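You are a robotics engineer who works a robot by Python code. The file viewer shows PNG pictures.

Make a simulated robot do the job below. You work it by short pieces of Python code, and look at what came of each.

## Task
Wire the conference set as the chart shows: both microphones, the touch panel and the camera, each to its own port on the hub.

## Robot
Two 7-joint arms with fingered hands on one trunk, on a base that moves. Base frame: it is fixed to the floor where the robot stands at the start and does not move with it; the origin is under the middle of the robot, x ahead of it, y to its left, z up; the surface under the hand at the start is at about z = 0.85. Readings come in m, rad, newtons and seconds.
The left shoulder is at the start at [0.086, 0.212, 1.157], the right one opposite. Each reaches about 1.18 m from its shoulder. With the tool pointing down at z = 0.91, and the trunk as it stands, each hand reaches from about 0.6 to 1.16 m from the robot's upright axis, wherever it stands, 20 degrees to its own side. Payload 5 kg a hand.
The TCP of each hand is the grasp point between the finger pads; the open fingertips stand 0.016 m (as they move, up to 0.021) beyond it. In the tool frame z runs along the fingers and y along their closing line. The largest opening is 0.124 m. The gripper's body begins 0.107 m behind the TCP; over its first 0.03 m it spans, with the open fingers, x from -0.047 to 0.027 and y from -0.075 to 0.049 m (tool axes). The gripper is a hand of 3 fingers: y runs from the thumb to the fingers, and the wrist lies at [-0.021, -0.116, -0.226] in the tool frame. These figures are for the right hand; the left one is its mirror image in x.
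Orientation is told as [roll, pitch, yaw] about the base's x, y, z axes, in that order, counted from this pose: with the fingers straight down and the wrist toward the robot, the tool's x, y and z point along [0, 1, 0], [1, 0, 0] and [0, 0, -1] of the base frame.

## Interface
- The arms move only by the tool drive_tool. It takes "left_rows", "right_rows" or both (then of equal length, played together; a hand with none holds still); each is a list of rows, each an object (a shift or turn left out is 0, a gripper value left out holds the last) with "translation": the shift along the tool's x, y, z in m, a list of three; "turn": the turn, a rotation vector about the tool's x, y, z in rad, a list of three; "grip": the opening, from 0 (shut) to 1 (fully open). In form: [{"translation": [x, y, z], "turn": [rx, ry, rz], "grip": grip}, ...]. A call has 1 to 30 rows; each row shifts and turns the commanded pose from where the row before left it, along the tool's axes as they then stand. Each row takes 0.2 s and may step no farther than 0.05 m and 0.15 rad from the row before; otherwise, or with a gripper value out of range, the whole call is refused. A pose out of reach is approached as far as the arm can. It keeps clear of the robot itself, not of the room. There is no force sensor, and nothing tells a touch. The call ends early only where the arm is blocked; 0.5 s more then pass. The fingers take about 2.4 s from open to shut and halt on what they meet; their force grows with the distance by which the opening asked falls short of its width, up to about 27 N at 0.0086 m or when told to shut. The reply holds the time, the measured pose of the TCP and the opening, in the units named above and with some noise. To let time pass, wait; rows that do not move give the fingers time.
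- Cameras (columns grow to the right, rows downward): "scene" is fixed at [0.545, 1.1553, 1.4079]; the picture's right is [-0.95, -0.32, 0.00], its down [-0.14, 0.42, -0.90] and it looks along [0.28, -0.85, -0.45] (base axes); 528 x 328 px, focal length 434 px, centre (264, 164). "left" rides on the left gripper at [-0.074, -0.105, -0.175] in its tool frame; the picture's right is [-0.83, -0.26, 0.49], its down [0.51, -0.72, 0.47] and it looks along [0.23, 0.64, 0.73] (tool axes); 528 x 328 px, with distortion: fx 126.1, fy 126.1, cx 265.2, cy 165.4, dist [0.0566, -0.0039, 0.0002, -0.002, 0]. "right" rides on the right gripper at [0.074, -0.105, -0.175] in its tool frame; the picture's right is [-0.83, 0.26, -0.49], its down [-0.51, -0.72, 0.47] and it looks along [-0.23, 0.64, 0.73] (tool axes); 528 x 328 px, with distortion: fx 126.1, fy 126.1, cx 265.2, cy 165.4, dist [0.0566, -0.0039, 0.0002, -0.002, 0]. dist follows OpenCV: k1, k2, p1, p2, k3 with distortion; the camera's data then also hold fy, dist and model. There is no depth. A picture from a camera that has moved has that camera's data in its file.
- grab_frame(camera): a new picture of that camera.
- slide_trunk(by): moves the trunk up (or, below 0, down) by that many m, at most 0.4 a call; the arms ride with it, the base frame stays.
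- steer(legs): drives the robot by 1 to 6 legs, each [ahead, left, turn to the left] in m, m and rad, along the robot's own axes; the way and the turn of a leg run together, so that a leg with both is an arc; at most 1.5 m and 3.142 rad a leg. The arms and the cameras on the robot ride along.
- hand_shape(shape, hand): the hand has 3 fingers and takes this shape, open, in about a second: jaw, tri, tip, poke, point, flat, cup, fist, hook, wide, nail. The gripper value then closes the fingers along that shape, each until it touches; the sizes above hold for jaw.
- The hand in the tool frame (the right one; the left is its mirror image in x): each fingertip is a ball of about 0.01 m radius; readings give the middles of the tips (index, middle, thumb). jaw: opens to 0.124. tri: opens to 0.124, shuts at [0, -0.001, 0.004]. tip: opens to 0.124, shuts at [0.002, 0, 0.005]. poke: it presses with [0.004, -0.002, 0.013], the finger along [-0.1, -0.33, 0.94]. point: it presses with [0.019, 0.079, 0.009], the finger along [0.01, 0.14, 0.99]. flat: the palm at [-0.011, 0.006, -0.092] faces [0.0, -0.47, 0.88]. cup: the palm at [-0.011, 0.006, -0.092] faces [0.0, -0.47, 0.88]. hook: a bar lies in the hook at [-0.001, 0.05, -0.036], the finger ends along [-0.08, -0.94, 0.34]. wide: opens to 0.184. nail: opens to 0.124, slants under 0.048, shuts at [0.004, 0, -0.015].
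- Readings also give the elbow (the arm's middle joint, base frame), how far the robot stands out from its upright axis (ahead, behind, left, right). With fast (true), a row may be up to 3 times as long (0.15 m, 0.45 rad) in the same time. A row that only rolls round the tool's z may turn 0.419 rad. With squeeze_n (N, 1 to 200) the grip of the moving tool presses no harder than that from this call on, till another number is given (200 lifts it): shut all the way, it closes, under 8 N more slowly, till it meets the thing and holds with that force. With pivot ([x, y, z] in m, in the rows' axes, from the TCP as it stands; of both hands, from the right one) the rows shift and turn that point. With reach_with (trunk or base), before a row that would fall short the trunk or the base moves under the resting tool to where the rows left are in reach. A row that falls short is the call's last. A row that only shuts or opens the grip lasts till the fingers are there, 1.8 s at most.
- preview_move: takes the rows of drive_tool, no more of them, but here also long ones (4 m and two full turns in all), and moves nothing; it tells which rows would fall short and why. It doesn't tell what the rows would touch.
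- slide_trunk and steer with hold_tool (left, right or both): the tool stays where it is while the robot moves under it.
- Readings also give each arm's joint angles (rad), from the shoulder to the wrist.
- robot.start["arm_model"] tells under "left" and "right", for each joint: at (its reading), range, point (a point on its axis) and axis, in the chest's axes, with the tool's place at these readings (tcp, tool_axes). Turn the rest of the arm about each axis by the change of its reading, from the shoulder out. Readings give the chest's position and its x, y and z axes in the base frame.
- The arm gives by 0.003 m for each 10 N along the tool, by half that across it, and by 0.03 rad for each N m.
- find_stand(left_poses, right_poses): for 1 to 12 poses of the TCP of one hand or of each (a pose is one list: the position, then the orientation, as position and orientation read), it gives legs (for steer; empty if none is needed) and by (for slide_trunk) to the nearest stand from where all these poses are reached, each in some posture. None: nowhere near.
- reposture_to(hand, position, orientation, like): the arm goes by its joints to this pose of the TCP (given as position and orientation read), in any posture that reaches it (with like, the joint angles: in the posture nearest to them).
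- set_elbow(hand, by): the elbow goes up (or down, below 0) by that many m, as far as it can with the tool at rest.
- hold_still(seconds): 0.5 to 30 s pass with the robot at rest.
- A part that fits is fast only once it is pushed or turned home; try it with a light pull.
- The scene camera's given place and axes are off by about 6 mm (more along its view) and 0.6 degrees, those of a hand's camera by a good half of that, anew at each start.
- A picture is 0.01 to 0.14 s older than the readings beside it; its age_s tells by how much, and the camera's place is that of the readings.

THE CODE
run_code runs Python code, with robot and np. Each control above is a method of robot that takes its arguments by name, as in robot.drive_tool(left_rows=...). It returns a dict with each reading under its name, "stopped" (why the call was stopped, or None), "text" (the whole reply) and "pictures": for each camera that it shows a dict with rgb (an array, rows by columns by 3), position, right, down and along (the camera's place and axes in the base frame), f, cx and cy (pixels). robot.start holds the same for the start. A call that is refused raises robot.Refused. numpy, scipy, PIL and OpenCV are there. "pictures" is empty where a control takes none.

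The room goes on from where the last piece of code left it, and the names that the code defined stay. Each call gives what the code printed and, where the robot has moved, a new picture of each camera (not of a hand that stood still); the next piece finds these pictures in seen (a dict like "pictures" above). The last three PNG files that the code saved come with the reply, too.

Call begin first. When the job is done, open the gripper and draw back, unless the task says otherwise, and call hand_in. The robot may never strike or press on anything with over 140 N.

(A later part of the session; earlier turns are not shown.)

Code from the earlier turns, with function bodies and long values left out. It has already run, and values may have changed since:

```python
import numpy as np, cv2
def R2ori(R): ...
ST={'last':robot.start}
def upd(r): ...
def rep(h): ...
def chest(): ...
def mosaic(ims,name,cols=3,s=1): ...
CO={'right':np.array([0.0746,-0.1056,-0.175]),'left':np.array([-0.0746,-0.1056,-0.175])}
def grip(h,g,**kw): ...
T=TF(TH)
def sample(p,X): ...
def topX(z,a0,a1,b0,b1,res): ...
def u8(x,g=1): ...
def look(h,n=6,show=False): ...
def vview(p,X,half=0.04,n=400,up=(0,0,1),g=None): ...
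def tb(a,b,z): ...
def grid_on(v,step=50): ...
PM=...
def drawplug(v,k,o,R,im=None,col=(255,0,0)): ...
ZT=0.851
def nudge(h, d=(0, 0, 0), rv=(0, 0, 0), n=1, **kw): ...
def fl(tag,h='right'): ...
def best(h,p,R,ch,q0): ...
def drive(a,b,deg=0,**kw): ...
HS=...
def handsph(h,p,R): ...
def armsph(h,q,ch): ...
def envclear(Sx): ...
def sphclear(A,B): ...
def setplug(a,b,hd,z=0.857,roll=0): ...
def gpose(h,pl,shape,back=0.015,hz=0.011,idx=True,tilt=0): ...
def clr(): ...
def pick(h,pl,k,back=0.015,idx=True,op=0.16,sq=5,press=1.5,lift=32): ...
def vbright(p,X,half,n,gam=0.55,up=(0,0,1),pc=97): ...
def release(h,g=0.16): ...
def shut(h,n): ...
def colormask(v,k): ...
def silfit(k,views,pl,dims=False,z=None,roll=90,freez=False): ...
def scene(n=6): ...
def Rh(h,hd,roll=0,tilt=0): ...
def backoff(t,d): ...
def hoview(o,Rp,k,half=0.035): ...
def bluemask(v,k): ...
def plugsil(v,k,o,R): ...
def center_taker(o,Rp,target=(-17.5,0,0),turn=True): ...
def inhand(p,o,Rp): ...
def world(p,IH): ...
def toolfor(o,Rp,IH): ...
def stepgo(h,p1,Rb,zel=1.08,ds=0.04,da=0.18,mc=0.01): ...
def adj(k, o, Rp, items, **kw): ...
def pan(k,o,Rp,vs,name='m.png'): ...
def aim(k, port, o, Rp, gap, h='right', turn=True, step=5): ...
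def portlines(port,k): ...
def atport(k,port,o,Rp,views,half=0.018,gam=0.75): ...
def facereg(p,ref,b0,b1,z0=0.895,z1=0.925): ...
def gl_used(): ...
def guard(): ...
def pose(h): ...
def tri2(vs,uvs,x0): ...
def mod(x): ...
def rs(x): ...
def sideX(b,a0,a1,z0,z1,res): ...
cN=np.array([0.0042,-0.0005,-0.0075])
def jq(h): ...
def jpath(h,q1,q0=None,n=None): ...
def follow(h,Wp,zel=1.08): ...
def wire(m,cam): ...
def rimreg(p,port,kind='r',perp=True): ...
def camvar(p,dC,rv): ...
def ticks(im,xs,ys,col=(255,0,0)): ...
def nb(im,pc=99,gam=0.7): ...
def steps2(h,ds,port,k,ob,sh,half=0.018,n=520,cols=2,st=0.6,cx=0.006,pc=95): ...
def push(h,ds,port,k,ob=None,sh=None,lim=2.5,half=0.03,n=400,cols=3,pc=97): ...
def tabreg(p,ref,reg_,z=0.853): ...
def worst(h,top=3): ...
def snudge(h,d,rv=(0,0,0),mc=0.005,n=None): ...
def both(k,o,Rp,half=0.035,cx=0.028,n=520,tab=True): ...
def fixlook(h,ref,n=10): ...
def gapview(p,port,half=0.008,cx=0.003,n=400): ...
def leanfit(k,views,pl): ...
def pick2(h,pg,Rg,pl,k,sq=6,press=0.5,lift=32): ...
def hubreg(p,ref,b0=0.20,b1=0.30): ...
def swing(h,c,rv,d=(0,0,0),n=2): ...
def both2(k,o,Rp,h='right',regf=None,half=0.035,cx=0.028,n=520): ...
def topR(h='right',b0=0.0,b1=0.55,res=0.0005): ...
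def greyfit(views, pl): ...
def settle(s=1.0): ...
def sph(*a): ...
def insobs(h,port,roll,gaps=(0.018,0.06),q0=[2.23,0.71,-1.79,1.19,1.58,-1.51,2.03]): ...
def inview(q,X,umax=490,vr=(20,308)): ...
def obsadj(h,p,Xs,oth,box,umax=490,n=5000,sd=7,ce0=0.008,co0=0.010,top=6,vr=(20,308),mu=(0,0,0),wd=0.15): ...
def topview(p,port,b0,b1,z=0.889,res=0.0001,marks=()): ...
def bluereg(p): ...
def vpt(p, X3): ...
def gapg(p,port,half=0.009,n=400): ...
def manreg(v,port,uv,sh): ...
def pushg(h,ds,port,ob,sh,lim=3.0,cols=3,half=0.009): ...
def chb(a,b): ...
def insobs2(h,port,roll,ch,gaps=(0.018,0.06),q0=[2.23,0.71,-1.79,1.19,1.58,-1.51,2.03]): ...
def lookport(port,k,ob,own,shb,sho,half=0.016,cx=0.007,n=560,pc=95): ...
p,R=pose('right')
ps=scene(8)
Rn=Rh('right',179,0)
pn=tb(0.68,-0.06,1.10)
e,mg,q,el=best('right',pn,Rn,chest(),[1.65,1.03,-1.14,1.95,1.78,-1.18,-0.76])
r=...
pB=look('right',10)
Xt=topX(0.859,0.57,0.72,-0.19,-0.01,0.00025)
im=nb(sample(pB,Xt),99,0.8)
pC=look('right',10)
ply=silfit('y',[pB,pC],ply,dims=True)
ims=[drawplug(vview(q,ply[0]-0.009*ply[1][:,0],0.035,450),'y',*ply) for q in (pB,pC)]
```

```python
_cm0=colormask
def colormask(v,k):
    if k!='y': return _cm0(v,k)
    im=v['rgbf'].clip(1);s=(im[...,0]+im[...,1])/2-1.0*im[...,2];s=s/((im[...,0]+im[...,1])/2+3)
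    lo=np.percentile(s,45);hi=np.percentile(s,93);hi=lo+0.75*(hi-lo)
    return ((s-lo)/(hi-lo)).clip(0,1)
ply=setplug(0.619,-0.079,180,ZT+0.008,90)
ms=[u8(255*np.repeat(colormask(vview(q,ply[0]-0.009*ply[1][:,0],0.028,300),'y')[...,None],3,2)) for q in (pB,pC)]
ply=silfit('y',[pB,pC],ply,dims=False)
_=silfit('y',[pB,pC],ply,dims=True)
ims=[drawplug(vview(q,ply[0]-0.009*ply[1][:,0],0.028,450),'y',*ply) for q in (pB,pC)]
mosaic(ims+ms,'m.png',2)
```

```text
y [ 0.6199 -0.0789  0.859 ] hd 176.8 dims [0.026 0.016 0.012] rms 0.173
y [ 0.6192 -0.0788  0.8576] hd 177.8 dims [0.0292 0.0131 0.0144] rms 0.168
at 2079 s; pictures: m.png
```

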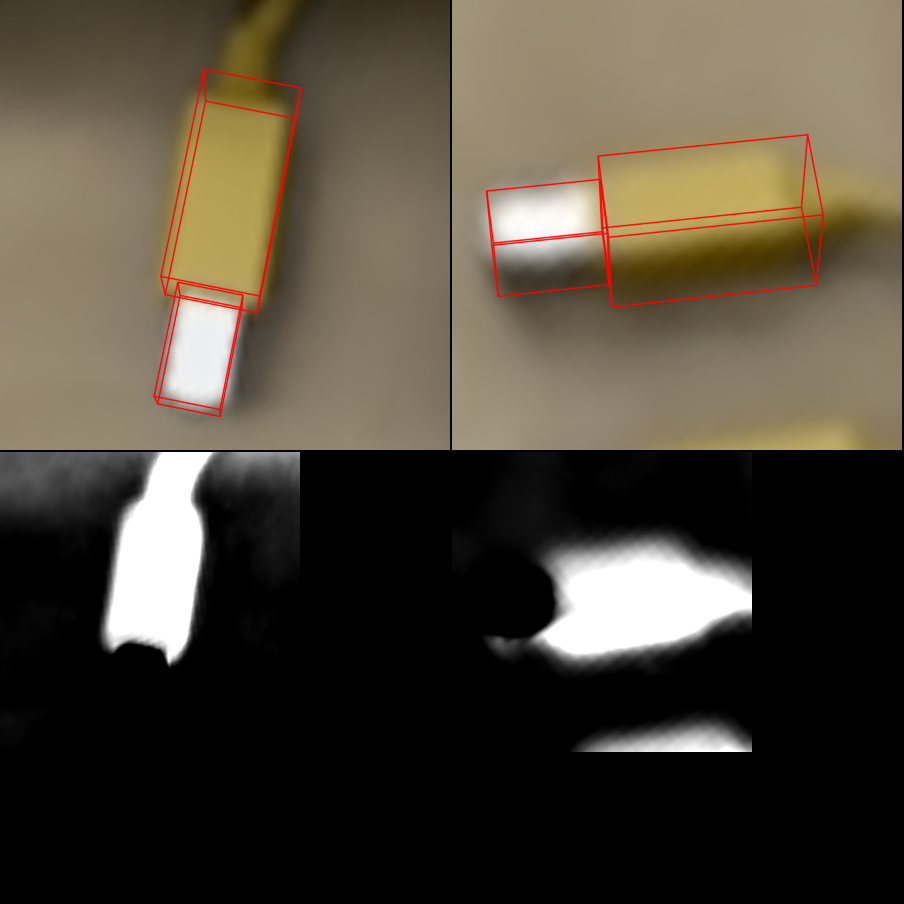

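```python
ply=setplug(0.6199,-0.0783,179,ZT+0.008,90)
pg,Rg=gpose('right',ply,'nail',0.013)
stepgo('right',pg+[0,0,0.045],Rg,zel=1.02)
pick('right',ply,'y',back=0.013,sq=6,press=0.8,lift=24)
shut('right',10);fl('10N','right')
```

```text
right [ 0.6273 -0.1327  0.8945] [ 0.1  0.2 84.5] w 0.0186 elb [ 0.2806 -0.5119  1.0813] q [1.775, 1.086, -1.206, 1.93, 1.887, -1.206, -0.82]
descend 18 [ 0.7  2.4 15.1] [ 0.05 -0.4  -0.3 ]
descend 5 [ 1.3 -1.9  8.1] [ 0.06  0.23 -0.35]
down [0.2 1.3 5.7]
down 2087.0 w 0.0187 gap 38.7 [[5.0, 18.7, -14.7], [-13.1, -4.5, -56.3], [2.2, -19.8, -17.4]]
shut 2089.3 w 0.0089 gap 28.7 [[6.2, 12.8, -14.8], [-12.9, -4.2, -68.6], [1.9, -15.5, -17.4]]
[0.  0.8 4.7]
up 2090.9 w 0.0055 gap 28.8 [[6.1, 12.3, -14.6], [-12.7, -2.0, -70.8], [2.3, -16.2, -15.7]]
10N 2092.3 w 0.0046 gap 28.8 [[6.1, 12.3, -14.6], [-12.7, -2.0, -70.8], [2.3, -16.2, -15.7]]
at 2092 s; pictures: scene, right, m.png
```

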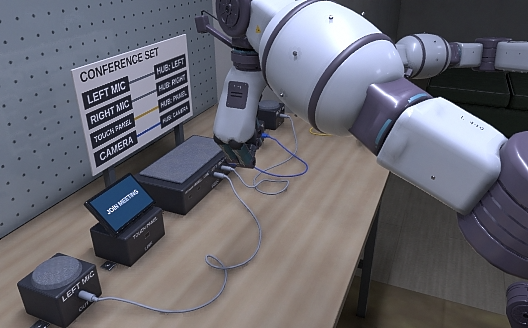

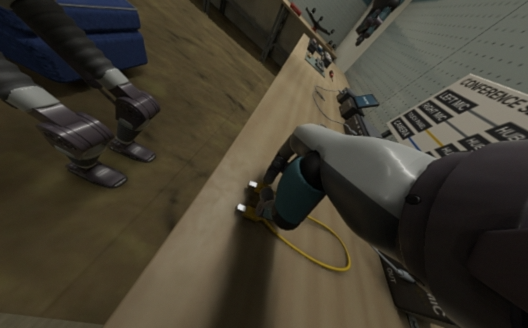

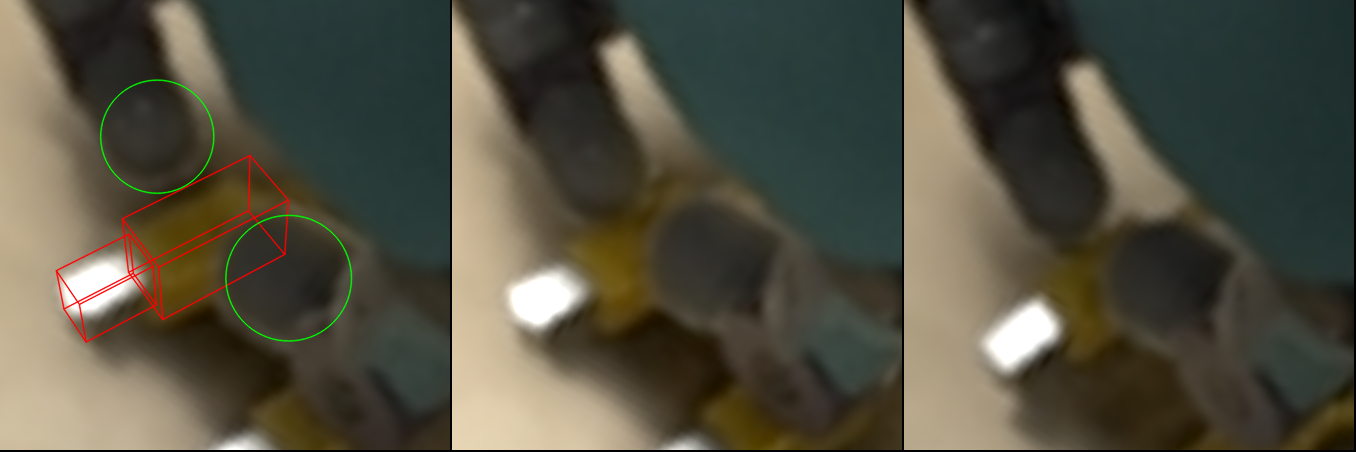

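```python
nudge('right',[15,62,0],(0,0,-20),n=8);settle(0.5);fl('moved','right')
p,R=pose('right');nudge('right',[0,0,(0.853-p[2])*1000],n=3);settle(0.6);release('right',0.17);nudge('right',[0,0,40],n=4);settle(0.4)
p,R=pose('right');print(p@T)
stepgo('right',p+T@[0.03,0.07,0.01],R,zel=1.02);pB=look('right',10)
stepgo('right',p+T@[0.05,-0.03,0.02],R,zel=1.02);pC=look('right',10)
Xt=topX(0.859,0.57,0.72,-0.14,0.04,0.00033)
mosaic([ticks(nb(sample(q,Xt),99,0.8),[(0.04-b)/0.00033 for b in (0,-0.02,-0.119)],[(0.72-a)/0.00033 for a in (0.62,0.65)]) for q in (pB,pC)],'m.png',2)
```

```text
moved 2094.7 w 0.0046 gap 28.8 [[6.1, 12.3, -14.6], [-12.7, -2.0, -70.8], [2.3, -16.2, -15.7]]
[ 0.6503 -0.0157  0.8932]
right [ 0.685  -0.0022  0.903 ] [ 0.3  0.  64.2] w 0.0231 elb [ 0.3732 -0.4531  1.0716] q [1.85, 0.864, -1.274, 1.95, 1.543, -1.072, -0.185]
right [ 0.6907 -0.1022  0.9137] [ 0.3  0.  64.2] w 0.0231 elb [ 0.317  -0.4916  1.0856] q [1.836, 1.004, -1.234, 1.89, 1.689, -1.098, -0.403]
at 2109 s; pictures: scene, right, m.png
```

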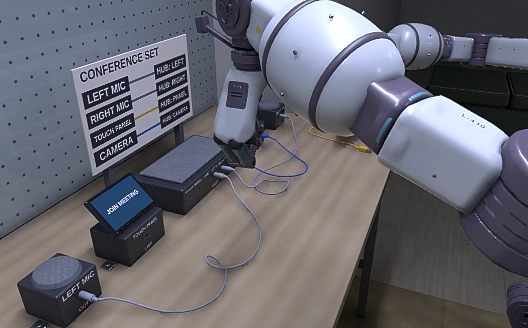

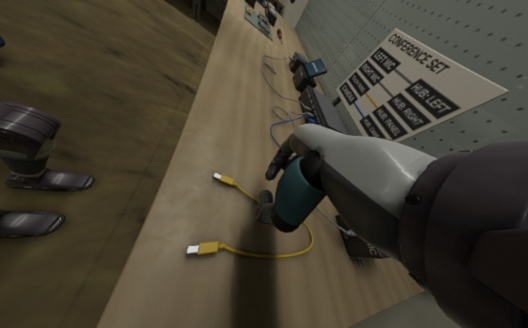

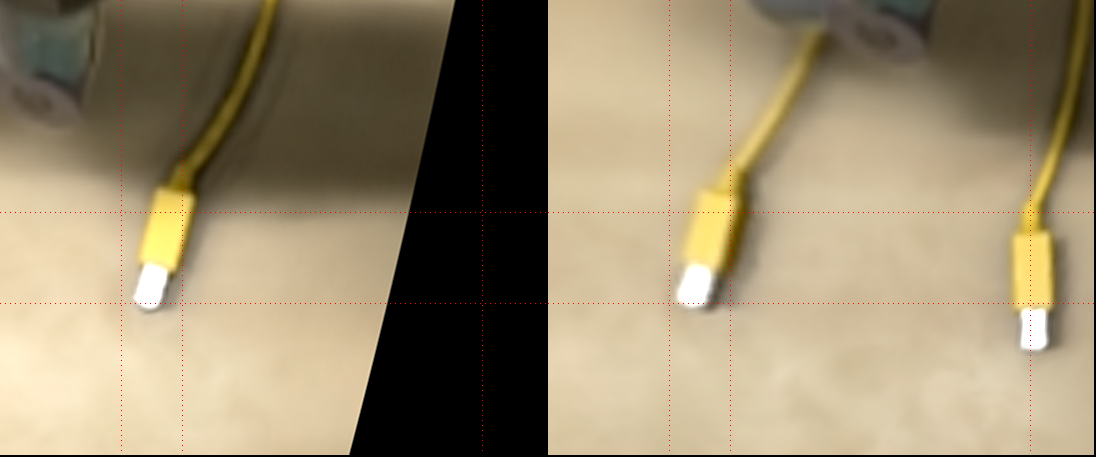

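```python
PM['y'].update(L=0.025,w=0.0155,h=0.0125)
ply=silfit('y',[pB,pC],setplug(0.632,-0.012,165,ZT+0.008,90))
pg,Rg=gpose('right',ply,'nail',0.013)
stepgo('right',pg+[0,0,0.045],Rg,zel=1.02)
pick('right',ply,'y',back=0.013,sq=6,press=0.8,lift=24)
shut('right',10);fl('10N','right')
```

```text
y [ 0.6333 -0.012   0.8588] hd 161.5 dims [0.025  0.0155 0.0125] rms 0.186
right [ 0.6495 -0.0724  0.8903] [-0.1 -0.3 66.5] w 0.0231 elb [ 0.3084 -0.4992  1.0776] q [1.789, 1.026, -1.241, 2.012, 1.628, -1.052, -0.349]
descend 18 [ 0.1  0.8 18.8] [-0.04  0.25  0.32]
descend 5 [-1.4 -0.5  3.4] [-0.05 -0.16 -0.02]
down [-0.  -0.1 -1.5]
down 2116.4 w 0.0231 gap 42.5 [[5.9, 21.3, -15.3], [-12.1, -5.5, -57.0], [3.1, -21.1, -17.4]]
shut 2118.9 w 0.0078 gap 27.7 [[5.5, 11.8, -13.8], [-12.3, -2.7, -71.2], [3.2, -15.7, -16.3]]
[-0.  -0.2 -1.3]
up 2120.4 w 0.0078 gap 27.7 [[5.5, 11.8, -13.8], [-12.3, -2.7, -71.2], [3.2, -15.7, -16.3]]
10N 2121.8 w 0.0077 gap 27.7 [[5.5, 11.8, -13.8], [-13.1, -2.1, -71.3], [3.2, -15.7, -16.3]]
at 2122 s; pictures: scene, right, m.png
```

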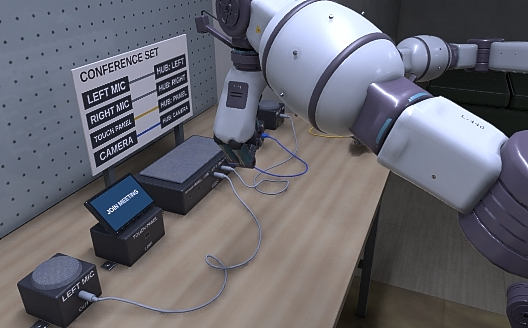

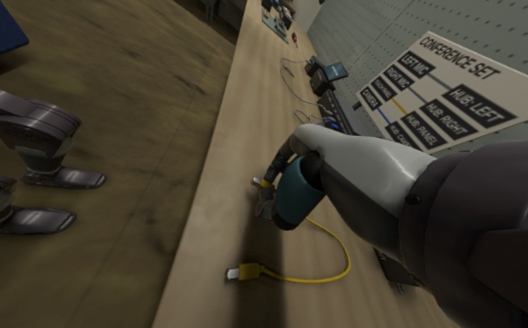

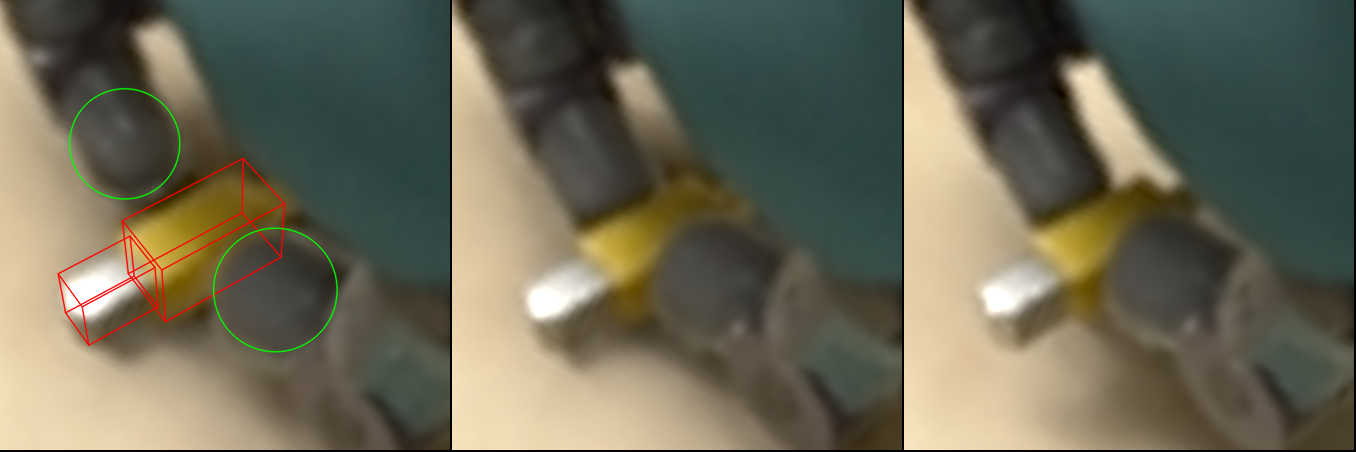

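```python
for pp,hd,ro in (((0.69,-0.03,0.97),135,0),((0.73,-0.04,1.08),90,0),((0.75,-0.04,1.18),45,30),((0.75,-0.04,1.28),10,60)):
    ok=stepgo('right',tb(*pp),Rh('right',hd,ro),zel=1.05,ds=0.03,da=0.15);fl('','right')
    if not ok: break
clr()
```

```text
right [ 0.6882 -0.0858  0.9689] [ 0.2  0.1 40. ] w 0.0077 elb [ 0.3189 -0.5006  1.1139] q [1.939, 1.023, -1.243, 2.04, 1.412, -1.127, 0.229]
 2126.6 w 0.0077 gap 27.7 [[5.5, 11.8, -13.8], [-13.1, -2.1, -71.3], [3.2, -15.7, -16.3]]
right [ 0.7227 -0.1018  1.0798] [-0.1 -0.2 -4.4] w 0.0077 elb [ 0.3724 -0.4639  1.1694] q [2.131, 0.895, -1.232, 2.032, 1.136, -1.569, 1.056]
 2133.1 w 0.0077 gap 27.7 [[5.5, 11.8, -13.8], [-13.1, -2.1, -71.3], [3.2, -15.7, -16.3]]
right [ 0.7446 -0.1009  1.1811] [  0.   30.3 -49.6] w 0.0077 elb [ 0.4213 -0.3956  1.2793] q [2.459, 0.696, -1.438, 1.525, 1.684, -1.92, 1.62]
 2140.3 w 0.0077 gap 28.1 [[5.9, 12.2, -14.4], [-13.1, -2.1, -71.3], [3.2, -15.7, -16.3]]
right [ 0.7443 -0.1021  1.2793] [ -0.2  59.7 -85.3] w 0.0077 elb [ 0.38   -0.4258  1.3003] q [2.548, 0.787, -1.468, 1.389, 2.157, -1.792, 2.18]
 2146.4 w 0.0077 gap 28.1 [[5.9, 12.2, -14.4], [-13.1, -2.1, -71.3], [3.2, -15.7, -16.3]]
clear env L 0.208/0.303 R 0.342/0.403  LR 0.557
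at 2146 s; pictures: scene, right
```

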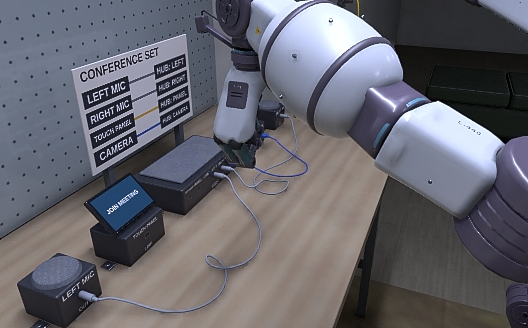

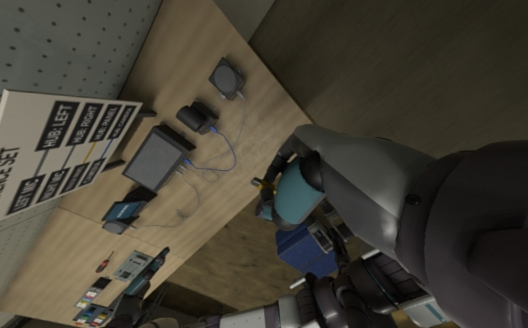

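```python
ok=stepgo('right',tb(0.75,-0.04,1.40),Rh('right',0,90),zel=1.05,ds=0.03,da=0.15);fl('','right')
e,mg,q,el=best('left',tb(0.70,0.42,1.06),Rh('left',0,-105),chest(),jq('left'));print(e,mg,q.round(2),el)
stepgo('left',tb(0.70,0.42,1.06),Rh('left',0,-105),zel=1.03);clr()
pA=look('left',8)
mosaic([vbright(pA,tb(0.72,-0.04,1.12),0.32,700,0.6)],'m.png',1)
```

```text
right [ 0.7419 -0.1044  1.3979] [ 78.3  90.  -16.3] w 0.0077 elb [ 0.3547 -0.4607  1.2738] q [2.48, 0.887, -1.295, 1.37, 2.449, -1.546, 2.332]
 2153.0 w 0.0077 gap 27.6 [[5.9, 11.7, -15.3], [-13.1, -2.1, -71.3], [3.2, -15.7, -16.3]]
7.005970606843151e-06 0.5296489404368705 [ 1.25  1.1  -0.46  1.66  2.33 -1.41  1.97] [0.325  0.7395 0.9959]
left [0.7317 0.36   1.0595] [179.5  75.2 -95.2] w 0.0209 elb [0.3175 0.7685 1.098 ] q [1.681, 1.271, -1.094, 1.667, 2.587, -1.253, 1.763]
clear env L 0.133/0.174 R 0.417/0.404  LR 0.536
at 2162 s; pictures: scene, right, left, m.png
```

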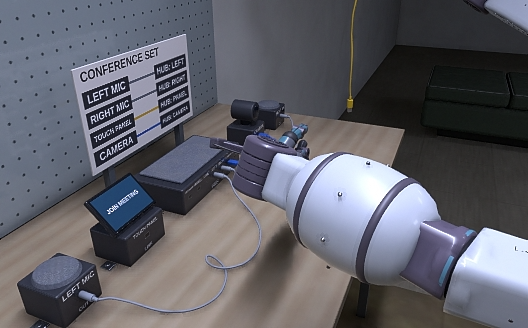

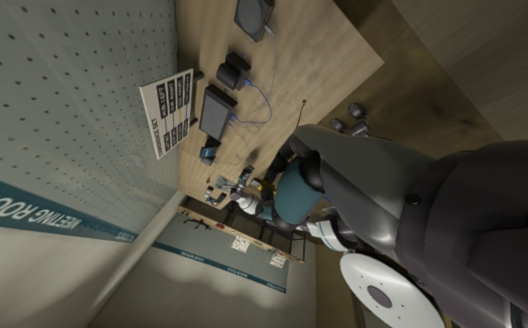

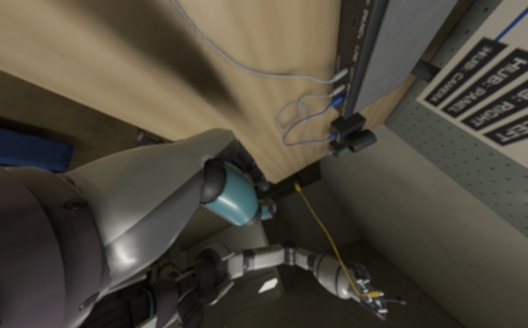

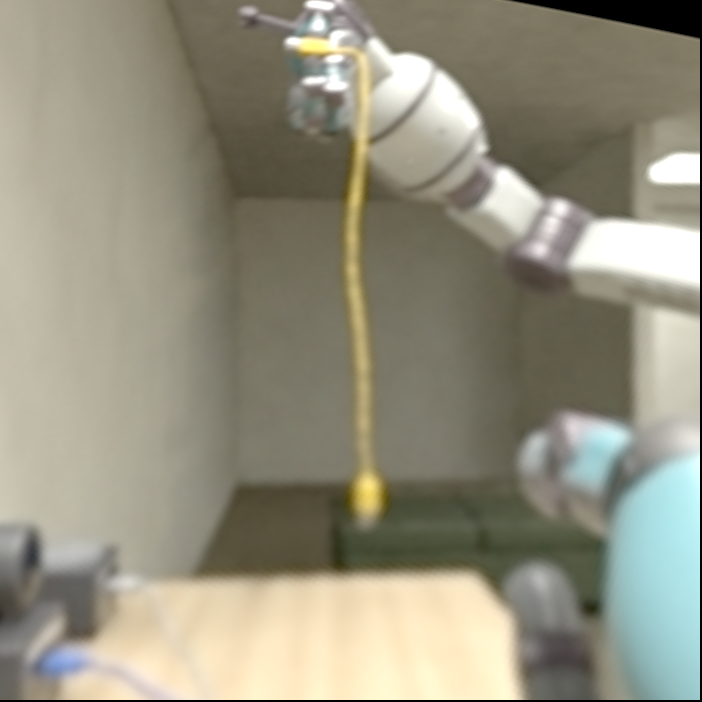

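```python
drive(0.0,0.47);settle(3);fl('','right');clr()
p,R=pose('right');stepgo('right',tb(0.76,0.40,1.40),R,ds=0.015);settle(3)
ps=scene(6);pA=look('left',6);pr=look('right',6)
c=tb(0.72,0.40,0.97)
vs=[vbright(q,c,0.09,420,0.7) for q in (ps,pA,pr)]
mosaic([grid_on(v) for v in vs],'m.png',3)
```

```text
base [ 0.0015  0.4722 -0.5643] [0.1117, 0.4622, 1.1686]
 2169.0 w 0.0073 gap 28.3 [[6.8, 12.1, -14.2], [-13.1, -2.1, -71.3], [2.7, -15.8, -16.2]]
clear env L 0.133/0.173 R 0.389/0.381  LR 0.535
right [0.791  0.3364 1.4006] [ 78.   90.  -16.7] w 0.0073 elb [ 0.4239 -0.0826  1.2908] q [2.487, 0.759, -1.319, 1.405, 2.417, -1.41, 2.417]
at 2180 s; pictures: scene, right, left, m.png
```

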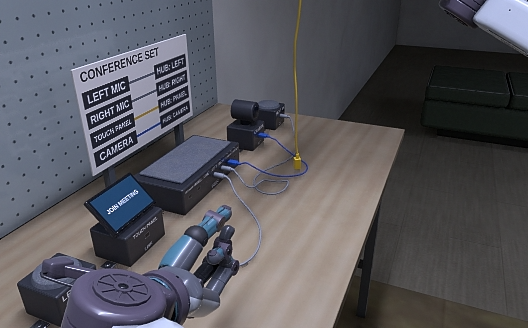

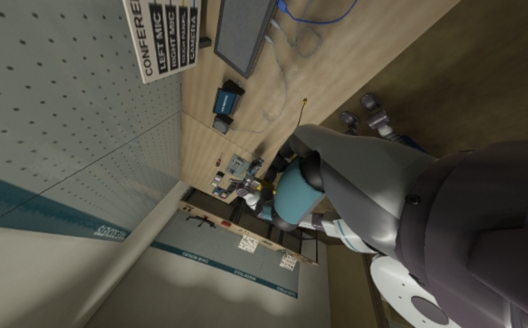

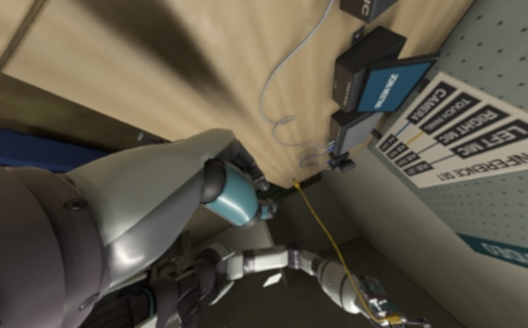

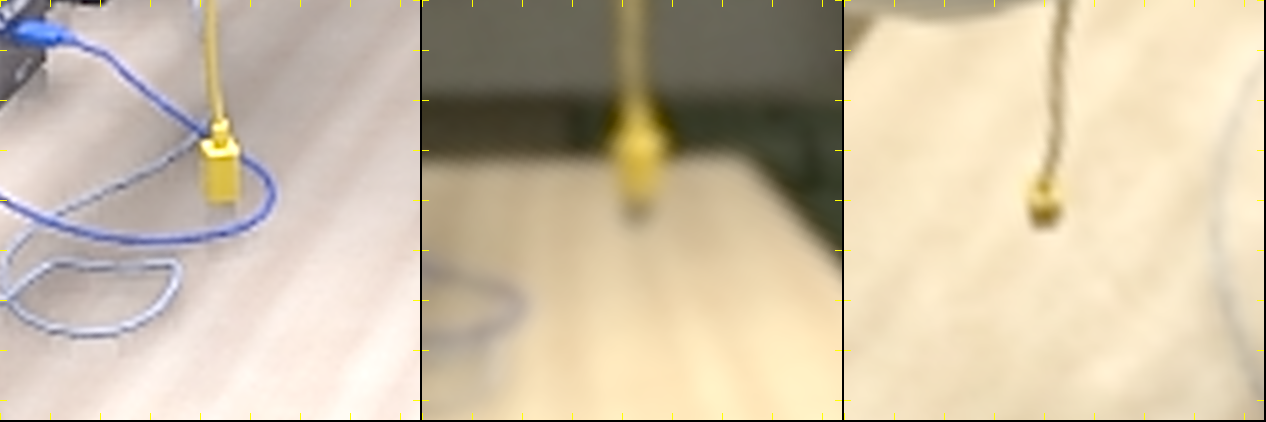

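```python
Rn=Rh('left',0,-95);Ct=tb(0.685,0.475,1.035);pn=Ct-Rn@CO['left'];print(pn@T)
e,mg,q,el=best('left',pn,Rn,chest(),jq('left'));print(e,mg,q.round(2),el)
cord=np.array([np.r_[tb(0.717,0.40,z),0.012] for z in np.arange(0.96,1.4,0.015)])
print(sphclear(np.r_[handsph('left',pn,Rn),armsph('left',q,chest())],cord))
stepgo('left',pn+T@[0,0.25,0.03],Rn,zel=1.03)
stepgo('left',pn,Rn,zel=1.03);clr()
pA=look('left',10);ps=scene(8)
c=tb(0.716,0.40,0.985)
vs=[vbright(q,c,0.04,520,0.7) for q in (pA,ps)]
mosaic([grid_on(v) for v in vs],'m.png',2)
```

```text
[0.6104 0.2915 0.9451]
7.010249689949505e-05 0.2095643495001207 [ 1.71  0.67 -1.34  2.06  1.55 -0.71  2.79] [0.5341 0.9058 0.9993]
0.05387966912259702
left [0.6527 0.4905 0.9756] [179.9  84.9 -94.9] w 0.0209 elb [0.3849 1.0799 1.072 ] q [1.691, 1.18, -1.248, 2.117, 2.147, -0.833, 2.185]
left [0.6344 0.2393 0.9428] [179.8  84.9 -94.8] w 0.0209 elb [0.547  0.9087 1.0358] q [1.819, 0.684, -1.47, 2.058, 1.604, -0.611, 2.787]
clear env L 0.031/0.101 R 0.378/0.386  LR 0.308
at 2195 s; pictures: scene, left, m.png
```

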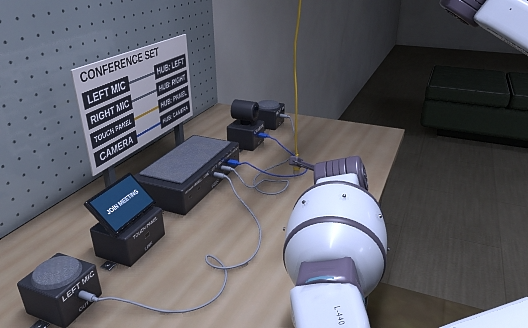

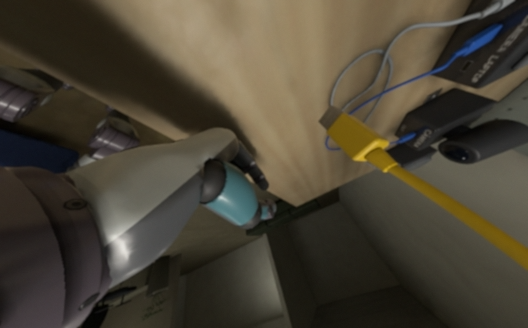

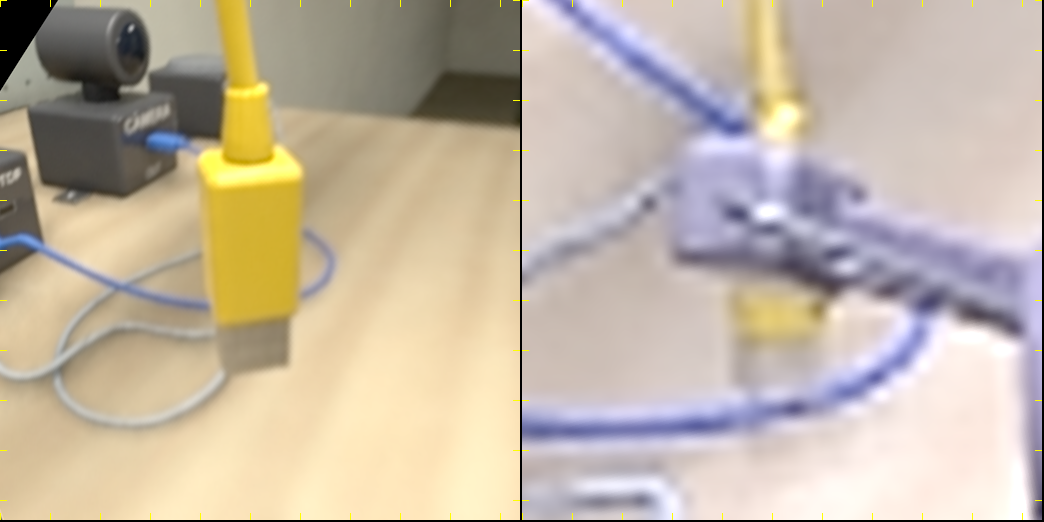

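```python
Rn=Rh('left',0,-95)
stepgo('left',tb(0.62,0.56,0.99),Rn,zel=1.03)
stepgo('left',tb(0.70,0.82,1.02),Rh('left',0,-90),zel=1.03);clr()
for bb,pp,hd,ro in ((0.47,(0.745,0.33,1.29),0,90),(0.47,(0.66,0.48,1.1),0,90),(0.72,(0.66,0.48,1.1),0,90),(0.72,(0.63,0.58,1.0),0,90),(0.72,(0.69,0.66,0.93),10,110),(0.72,(0.69,0.66,0.885),10,65)):
    e,mg,q,el=best('right',tb(*pp),Rh('right',hd,ro),chb(0,bb),jq('right'));print(bb,pp,'%.4f %.2f'%(e,mg),q.round(2),el.round(2),'env %.3f %.3f'%(envclear(handsph('right',tb(*pp),Rh('right',hd,ro))),envclear(armsph('right',q,chb(0,bb)))))
stepgo('right',tb(0.755,0.33,1.305),Rh('right',0,90),ds=0.015);settle(3)
ps=scene(6);pA=look('left',6)
c=tb(0.71,0.33,0.89)
mosaic([grid_on(vbright(q,c,0.09,420,0.7)) for q in (ps,pA)],'m.png',2)
```

```text
left [0.6668 0.5064 0.9927] [178.5  85.3 -96.3] w 0.0209 elb [0.3799 1.0824 1.0848] q [1.731, 1.19, -1.244, 2.084, 2.196, -0.881, 2.162]
left [0.7649 0.758  1.0198] [-134.9   89.7  -49.8] w 0.0209 elb [0.3408 1.1102 1.1123] q [1.754, 1.309, -1.143, 1.607, 2.374, -1.379, 1.789]
clear env L 0.113/0.191 R 0.379/0.384  LR 0.526
0.47 (0.745, 0.33, 1.29) 0.0000 0.55 [ 2.15  0.92 -1.04  1.58  2.27 -1.45  2.4 ] [ 0.4  -0.14  1.18] env 0.338 0.283
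0.47 (0.66, 0.48, 1.1) 0.0000 0.50 [ 2.21  0.96 -1.53  2.02  2.19 -0.86  2.45] [ 0.38 -0.14  1.18] env 0.193 0.264
0.72 (0.66, 0.48, 1.1) 0.0000 0.60 [ 1.48  1.18 -0.63  1.86  2.2  -1.41  2.2 ] [0.27 0.05 1.06] env 0.193 0.217
0.72 (0.63, 0.58, 1.0) 0.0000 0.47 [ 1.45  1.17 -0.84  2.04  2.07 -1.13  2.24] [0.28 0.06 1.04] env 0.093 0.161
0.72 (0.69, 0.66, 0.93) 0.0000 0.41 [ 1.52  0.92 -1.14  1.7   2.45 -1.05  1.71] [0.37 0.12 0.99] env -0.003 0.035
0.72 (0.69, 0.66, 0.885) 0.0000 0.66 [ 2.01  0.89 -1.56  1.85  1.83 -1.17  2.28] [0.43 0.12 1.12] env -0.005 0.138
right [0.7794 0.2666 1.3039] [ 79.8  90.  -15.1] w 0.0068 elb [ 0.3773 -0.1385  1.2402] q [2.374, 0.925, -1.351, 1.527, 2.419, -1.375, 2.29]
at 2221 s; pictures: scene, right, left, m.png
```

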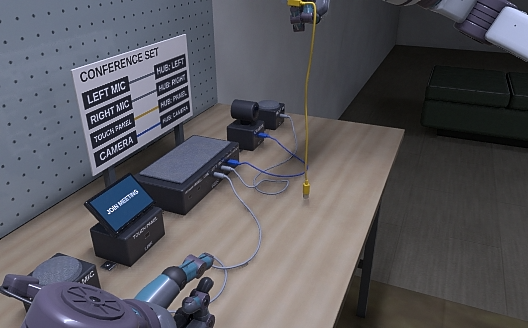

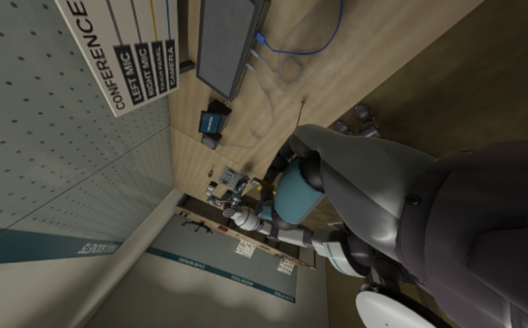

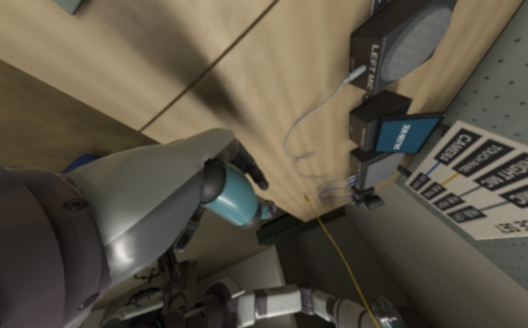

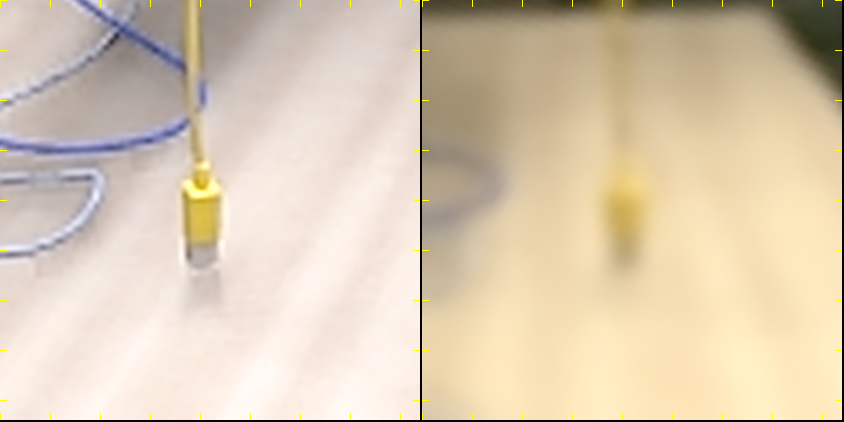

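```python
nudge('right',[-8,14,-13],n=4);nudge('right',[-20,35,-10],n=6);nudge('right',[-15,26,-22],n=6);nudge('right',[-15,26,-35],n=6);settle(1.0)
ps=scene(6);pr=look('right',6)
c=tb(0.70,0.36,0.87)
mosaic([grid_on(vbright(q,c,0.07,500,0.7)) for q in (ps,pr)],'m.png',2);rep('right')
```

```text
right [0.7313 0.3714 1.2259] [ 78.   90.  -16.8] w 0.0068 elb [ 0.379  -0.1397  1.2114] q [2.292, 0.934, -1.381, 1.829, 2.316, -1.11, 2.429]
at 2228 s; pictures: scene, right, m.png
```

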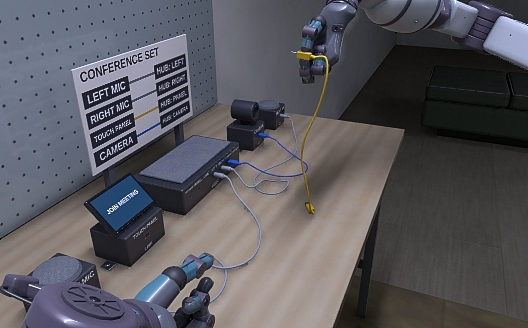

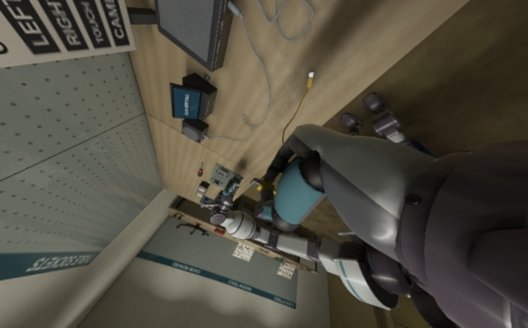

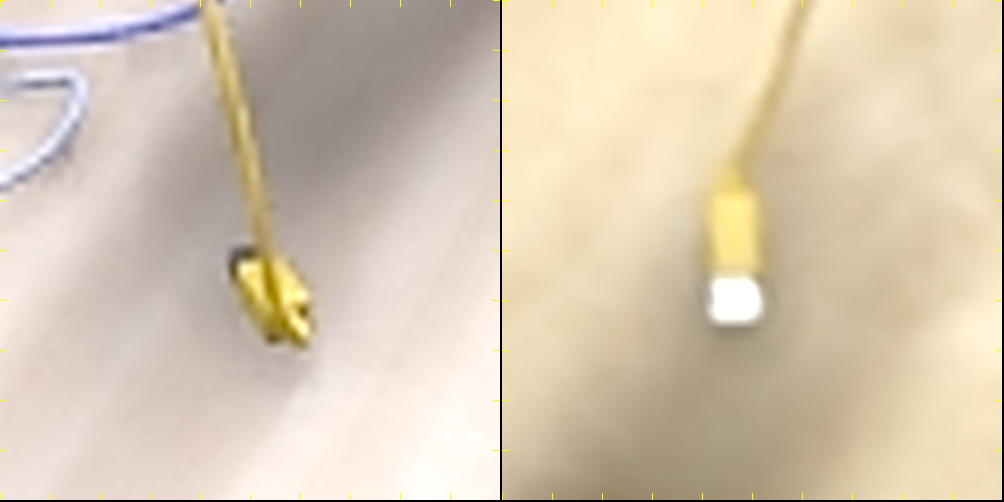

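```python
stepgo('right',tb(0.665,0.51,1.12),Rh('right',0,90),ds=0.02,zel=1.03)
p,R=pose('left');stepgo('left',p+T@[0,-0.04,0.06],R,zel=1.05);clr()
drive(0.0,0.68,hold_tool='right');rep('right');clr();fl('','right')
pr=look('right',6)
Xt=topX(0.856,0.52,0.92,0.25,0.85,0.0007);mosaic([ticks(nb(sample(pr,Xt),99,0.8),[(0.85-b)/0.0007 for b in np.arange(0.3,0.85,0.1)],[(0.92-a)/0.0007 for a in (0.6,0.7,0.8)])],'m.png',1)
```

```text
right [0.7034 0.4518 1.1187] [ 78.7  89.9 -15.9] w 0.0068 elb [ 0.4016 -0.1266  1.1833] q [2.199, 0.885, -1.489, 1.991, 2.152, -0.866, 2.513]
left [0.7631 0.7179 1.0797] [-134.2   89.7  -49. ] w 0.0209 elb [0.3537 1.1044 1.1246] q [1.817, 1.278, -1.105, 1.665, 2.356, -1.382, 1.929]
clear env L 0.173/0.233 R 0.212/0.274  LR 0.237
base [ 0.0015  0.6811 -0.507 ] [0.1262, 0.6748, 1.1711]
right [0.7045 0.456  1.1182] [ 77.6  89.9 -17.2] w 0.0069 elb [0.2879 0.0117 1.1671] q [2.135, 1.203, -1.41, 1.908, 2.361, -1.14, 2.155]
clear env L 0.172/0.235 R 0.211/0.275  LR 0.443
 2243.5 w 0.0069 gap 27.8 [[6.8, 12.1, -14.2], [-13.1, -2.1, -71.3], [2.8, -15.3, -16.6]]
at 2243 s; pictures: scene, right, left, m.png
```

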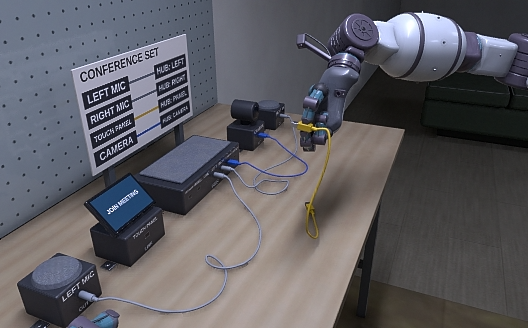

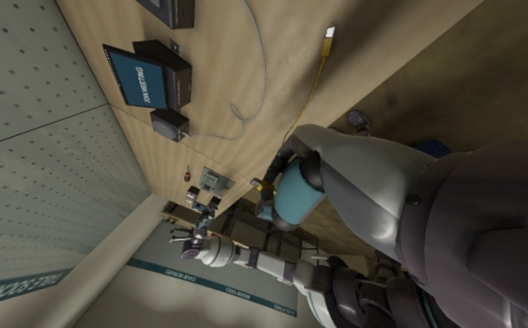

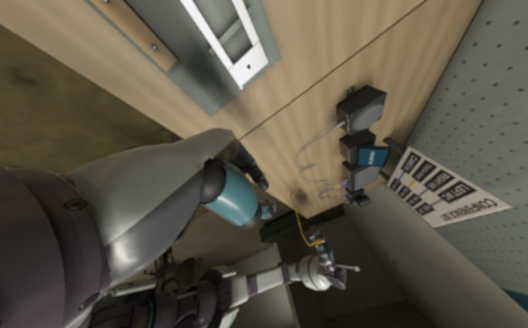

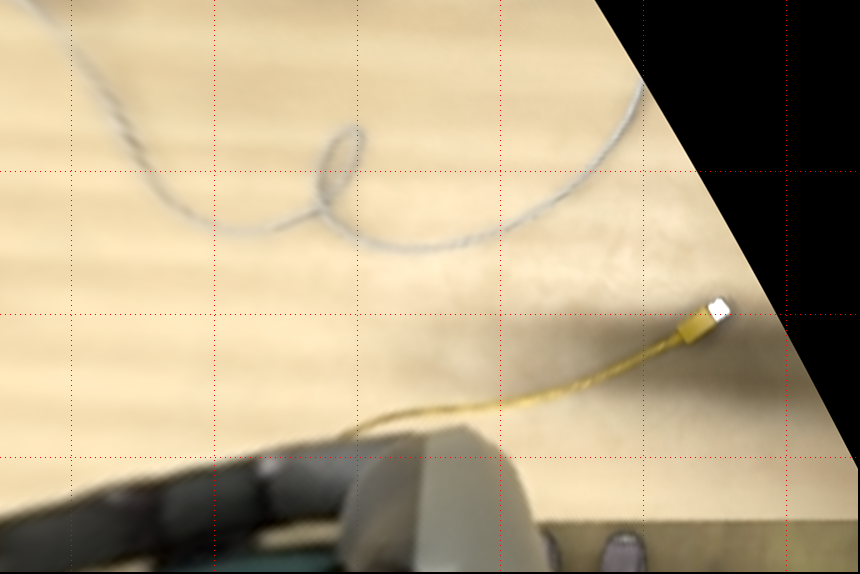

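```python
stepgo('right',tb(0.645,0.62,1.0),Rh('right',0,90),ds=0.02,zel=1.03)
stepgo('right',tb(0.665,0.71,0.94),Rh('right',-10,80),ds=0.02,zel=1.03);clr()
for ro in (45,50,55,60,65,70):
    R=Rh('right',-10,ro);S_=handsph('right',np.zeros(3),R);low=(S_[:,2]-S_[:,3]);i=low.argmin()
    f=np.array(ST['last']['right_fingertips'])@R.T
    print(ro,'lowest %.4f'%low[i],i,'tips z',f[:,2].round(4),'plug z',(R@cN)[2].round(4))
print(HS.round(3))
```

```text
right [0.6924 0.5615 1.0002] [ 76.   89.9 -18.9] w 0.0066 elb [0.3306 0.0301 1.1277] q [2.002, 1.094, -1.508, 2.037, 2.171, -0.855, 2.232]
right [0.7243 0.6519 0.9395] [  -1.1   79.9 -106. ] w 0.0069 elb [0.4257 0.0897 1.1484] q [2.119, 0.876, -1.702, 2.068, 1.71, -0.724, 2.826]
clear env L 0.172/0.234 R 0.039/0.154  LR 0.277
45 lowest -0.0231 7 tips z [0.0015 0.0519 0.0228] plug z 0.0057
50 lowest -0.0270 7 tips z [-0.0001  0.0474  0.0228] plug z 0.0052
55 lowest -0.0309 7 tips z [-0.0018  0.0426  0.0225] plug z 0.0047
60 lowest -0.0347 7 tips z [-0.0034  0.0375  0.0221] plug z 0.0042
65 lowest -0.0386 7 tips z [-0.005   0.032   0.0215] plug z 0.0036
70 lowest -0.0423 7 tips z [-0.0065  0.0264  0.0207] plug z 0.003
[[-0.018 -0.09  -0.19   0.042]
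 [-0.015 -0.068 -0.169  0.042]
 [-0.012 -0.045 -0.148  0.042]
 [-0.008 -0.022 -0.126  0.042]
 [-0.005  0.    -0.105  0.042]
 [-0.003  0.025 -0.09   0.028]
 [-0.003  0.027 -0.062  0.028]
 [-0.003  0.028 -0.035  0.028]
 [ 0.    -0.05  -0.11   0.025]
 [ 0.    -0.045 -0.082  0.023]
 [ 0.    -0.04  -0.053  0.022]
 [ 0.    -0.035 -0.025  0.02 ]
 [ 0.     0.    -0.003  0.022]
 [ 0.    -0.095 -0.195  0.018]
 [ 0.025 -0.103 -0.192  0.018]
 [ 0.05  -0.11  -0.19   0.018]
 [ 0.08  -0.113 -0.185  0.024]]
at 2259 s; pictures: scene, right
```

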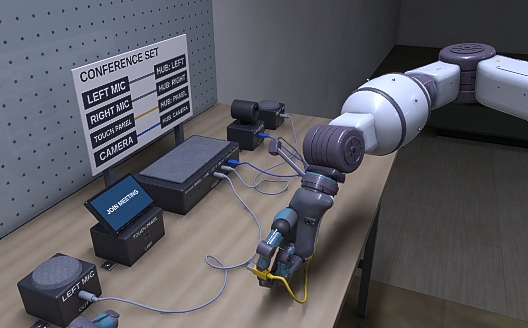

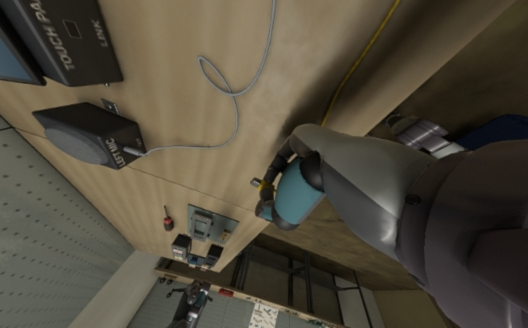

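```python
stepgo('right',tb(0.675,0.715,0.90),Rh('right',-10,58),ds=0.015,zel=1.03)
nudge('right',[5,0,-21],n=4);settle(0.7);print(pose('right')[0]@T);fl('low','right')
pr0=look('right',6)
grip('right',0.11);settle(1.0);grip('right',0.17);settle(1.5);fl('open','right')
pr1=look('right',6)
p,R=pose('right');nudge('right',(-R[:,2]*0.045)@T*1000+[0,0,5],n=6);nudge('right',[0,0,40],n=4);settle(0.6)
pr2=look('right',8);ps=scene(6)
c=tb(0.685,0.715,0.868)
mosaic([vbright(q,c,0.05,330,0.7) for q in (pr0,pr1,pr2,ps)],'m.png',4)
```

```text
right [0.7325 0.6578 0.8987] [  -0.1   58.2 -104.8] w 0.0069 elb [0.4813 0.1455 1.2003] q [2.274, 0.698, -1.82, 1.998, 1.651, -1.012, 2.998]
[0.6775 0.7155 0.8806]
low 2263.9 w 0.0067 gap 28.6 [[6.8, 12.1, -14.2], [-13.1, -2.1, -71.3], [3.1, -16.2, -16.1]]
open 2269.0 w 0.0217 gap 42.3 [[4.0, 20.8, -14.0], [-13.3, -4.7, -57.4], [2.7, -21.4, -15.6]]
at 2272 s; pictures: scene, right, m.png
```

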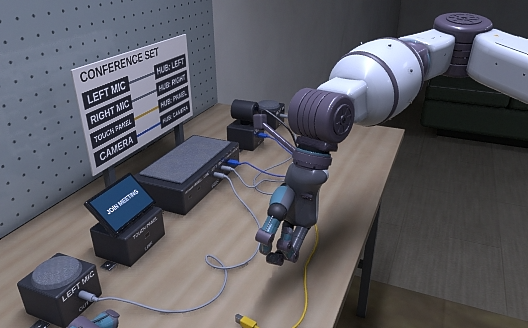

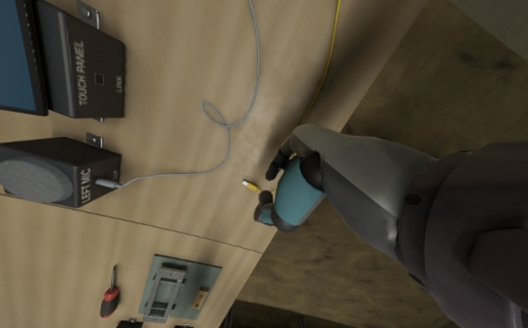

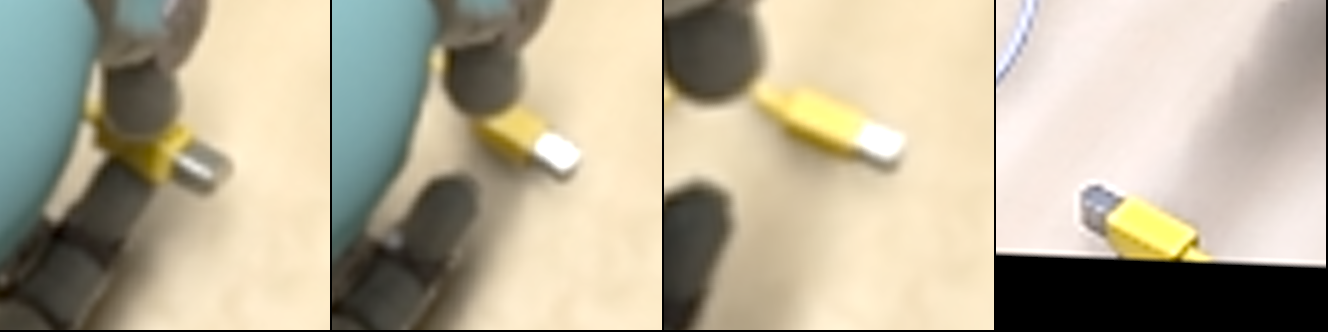

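```python
pB=pr2
p,R=pose('right');print((p+R@CO['right'])@T)
Rn=Rh('right',-10,40);Ct=tb(0.72,0.745,1.085);pn=Ct-Rn@CO['right'];print(pn@T)
stepgo('right',pn,Rn,zel=1.03);clr();pC=look('right',10)
c=tb(0.685,0.745,0.858)
Xt=topX(0.862,0.65,0.73,0.705,0.785,0.00016)
mosaic([ticks(nb(sample(pC,Xt),99,0.8),[(0.785-b)/0.00016 for b in (0.74,0.75)],[(0.73-a)/0.00016 for a in (0.69,0.70)]),vbright(pB,c,0.03,500,0.7)],'m.png',2)
```

```text
[0.7266 0.5744 1.1306]
[0.652  0.7891 0.8831]
right [0.7171 0.7323 0.8804] [   0.3   39.8 -104.5] w 0.0227 elb [0.5244 0.3778 1.4064] q [2.738, 0.159, -2.337, 1.881, 2.091, -0.808, 3.018]
clear env L 0.172/0.234 R 0.010/0.175  LR 0.194
at 2277 s; pictures: scene, right, m.png
```

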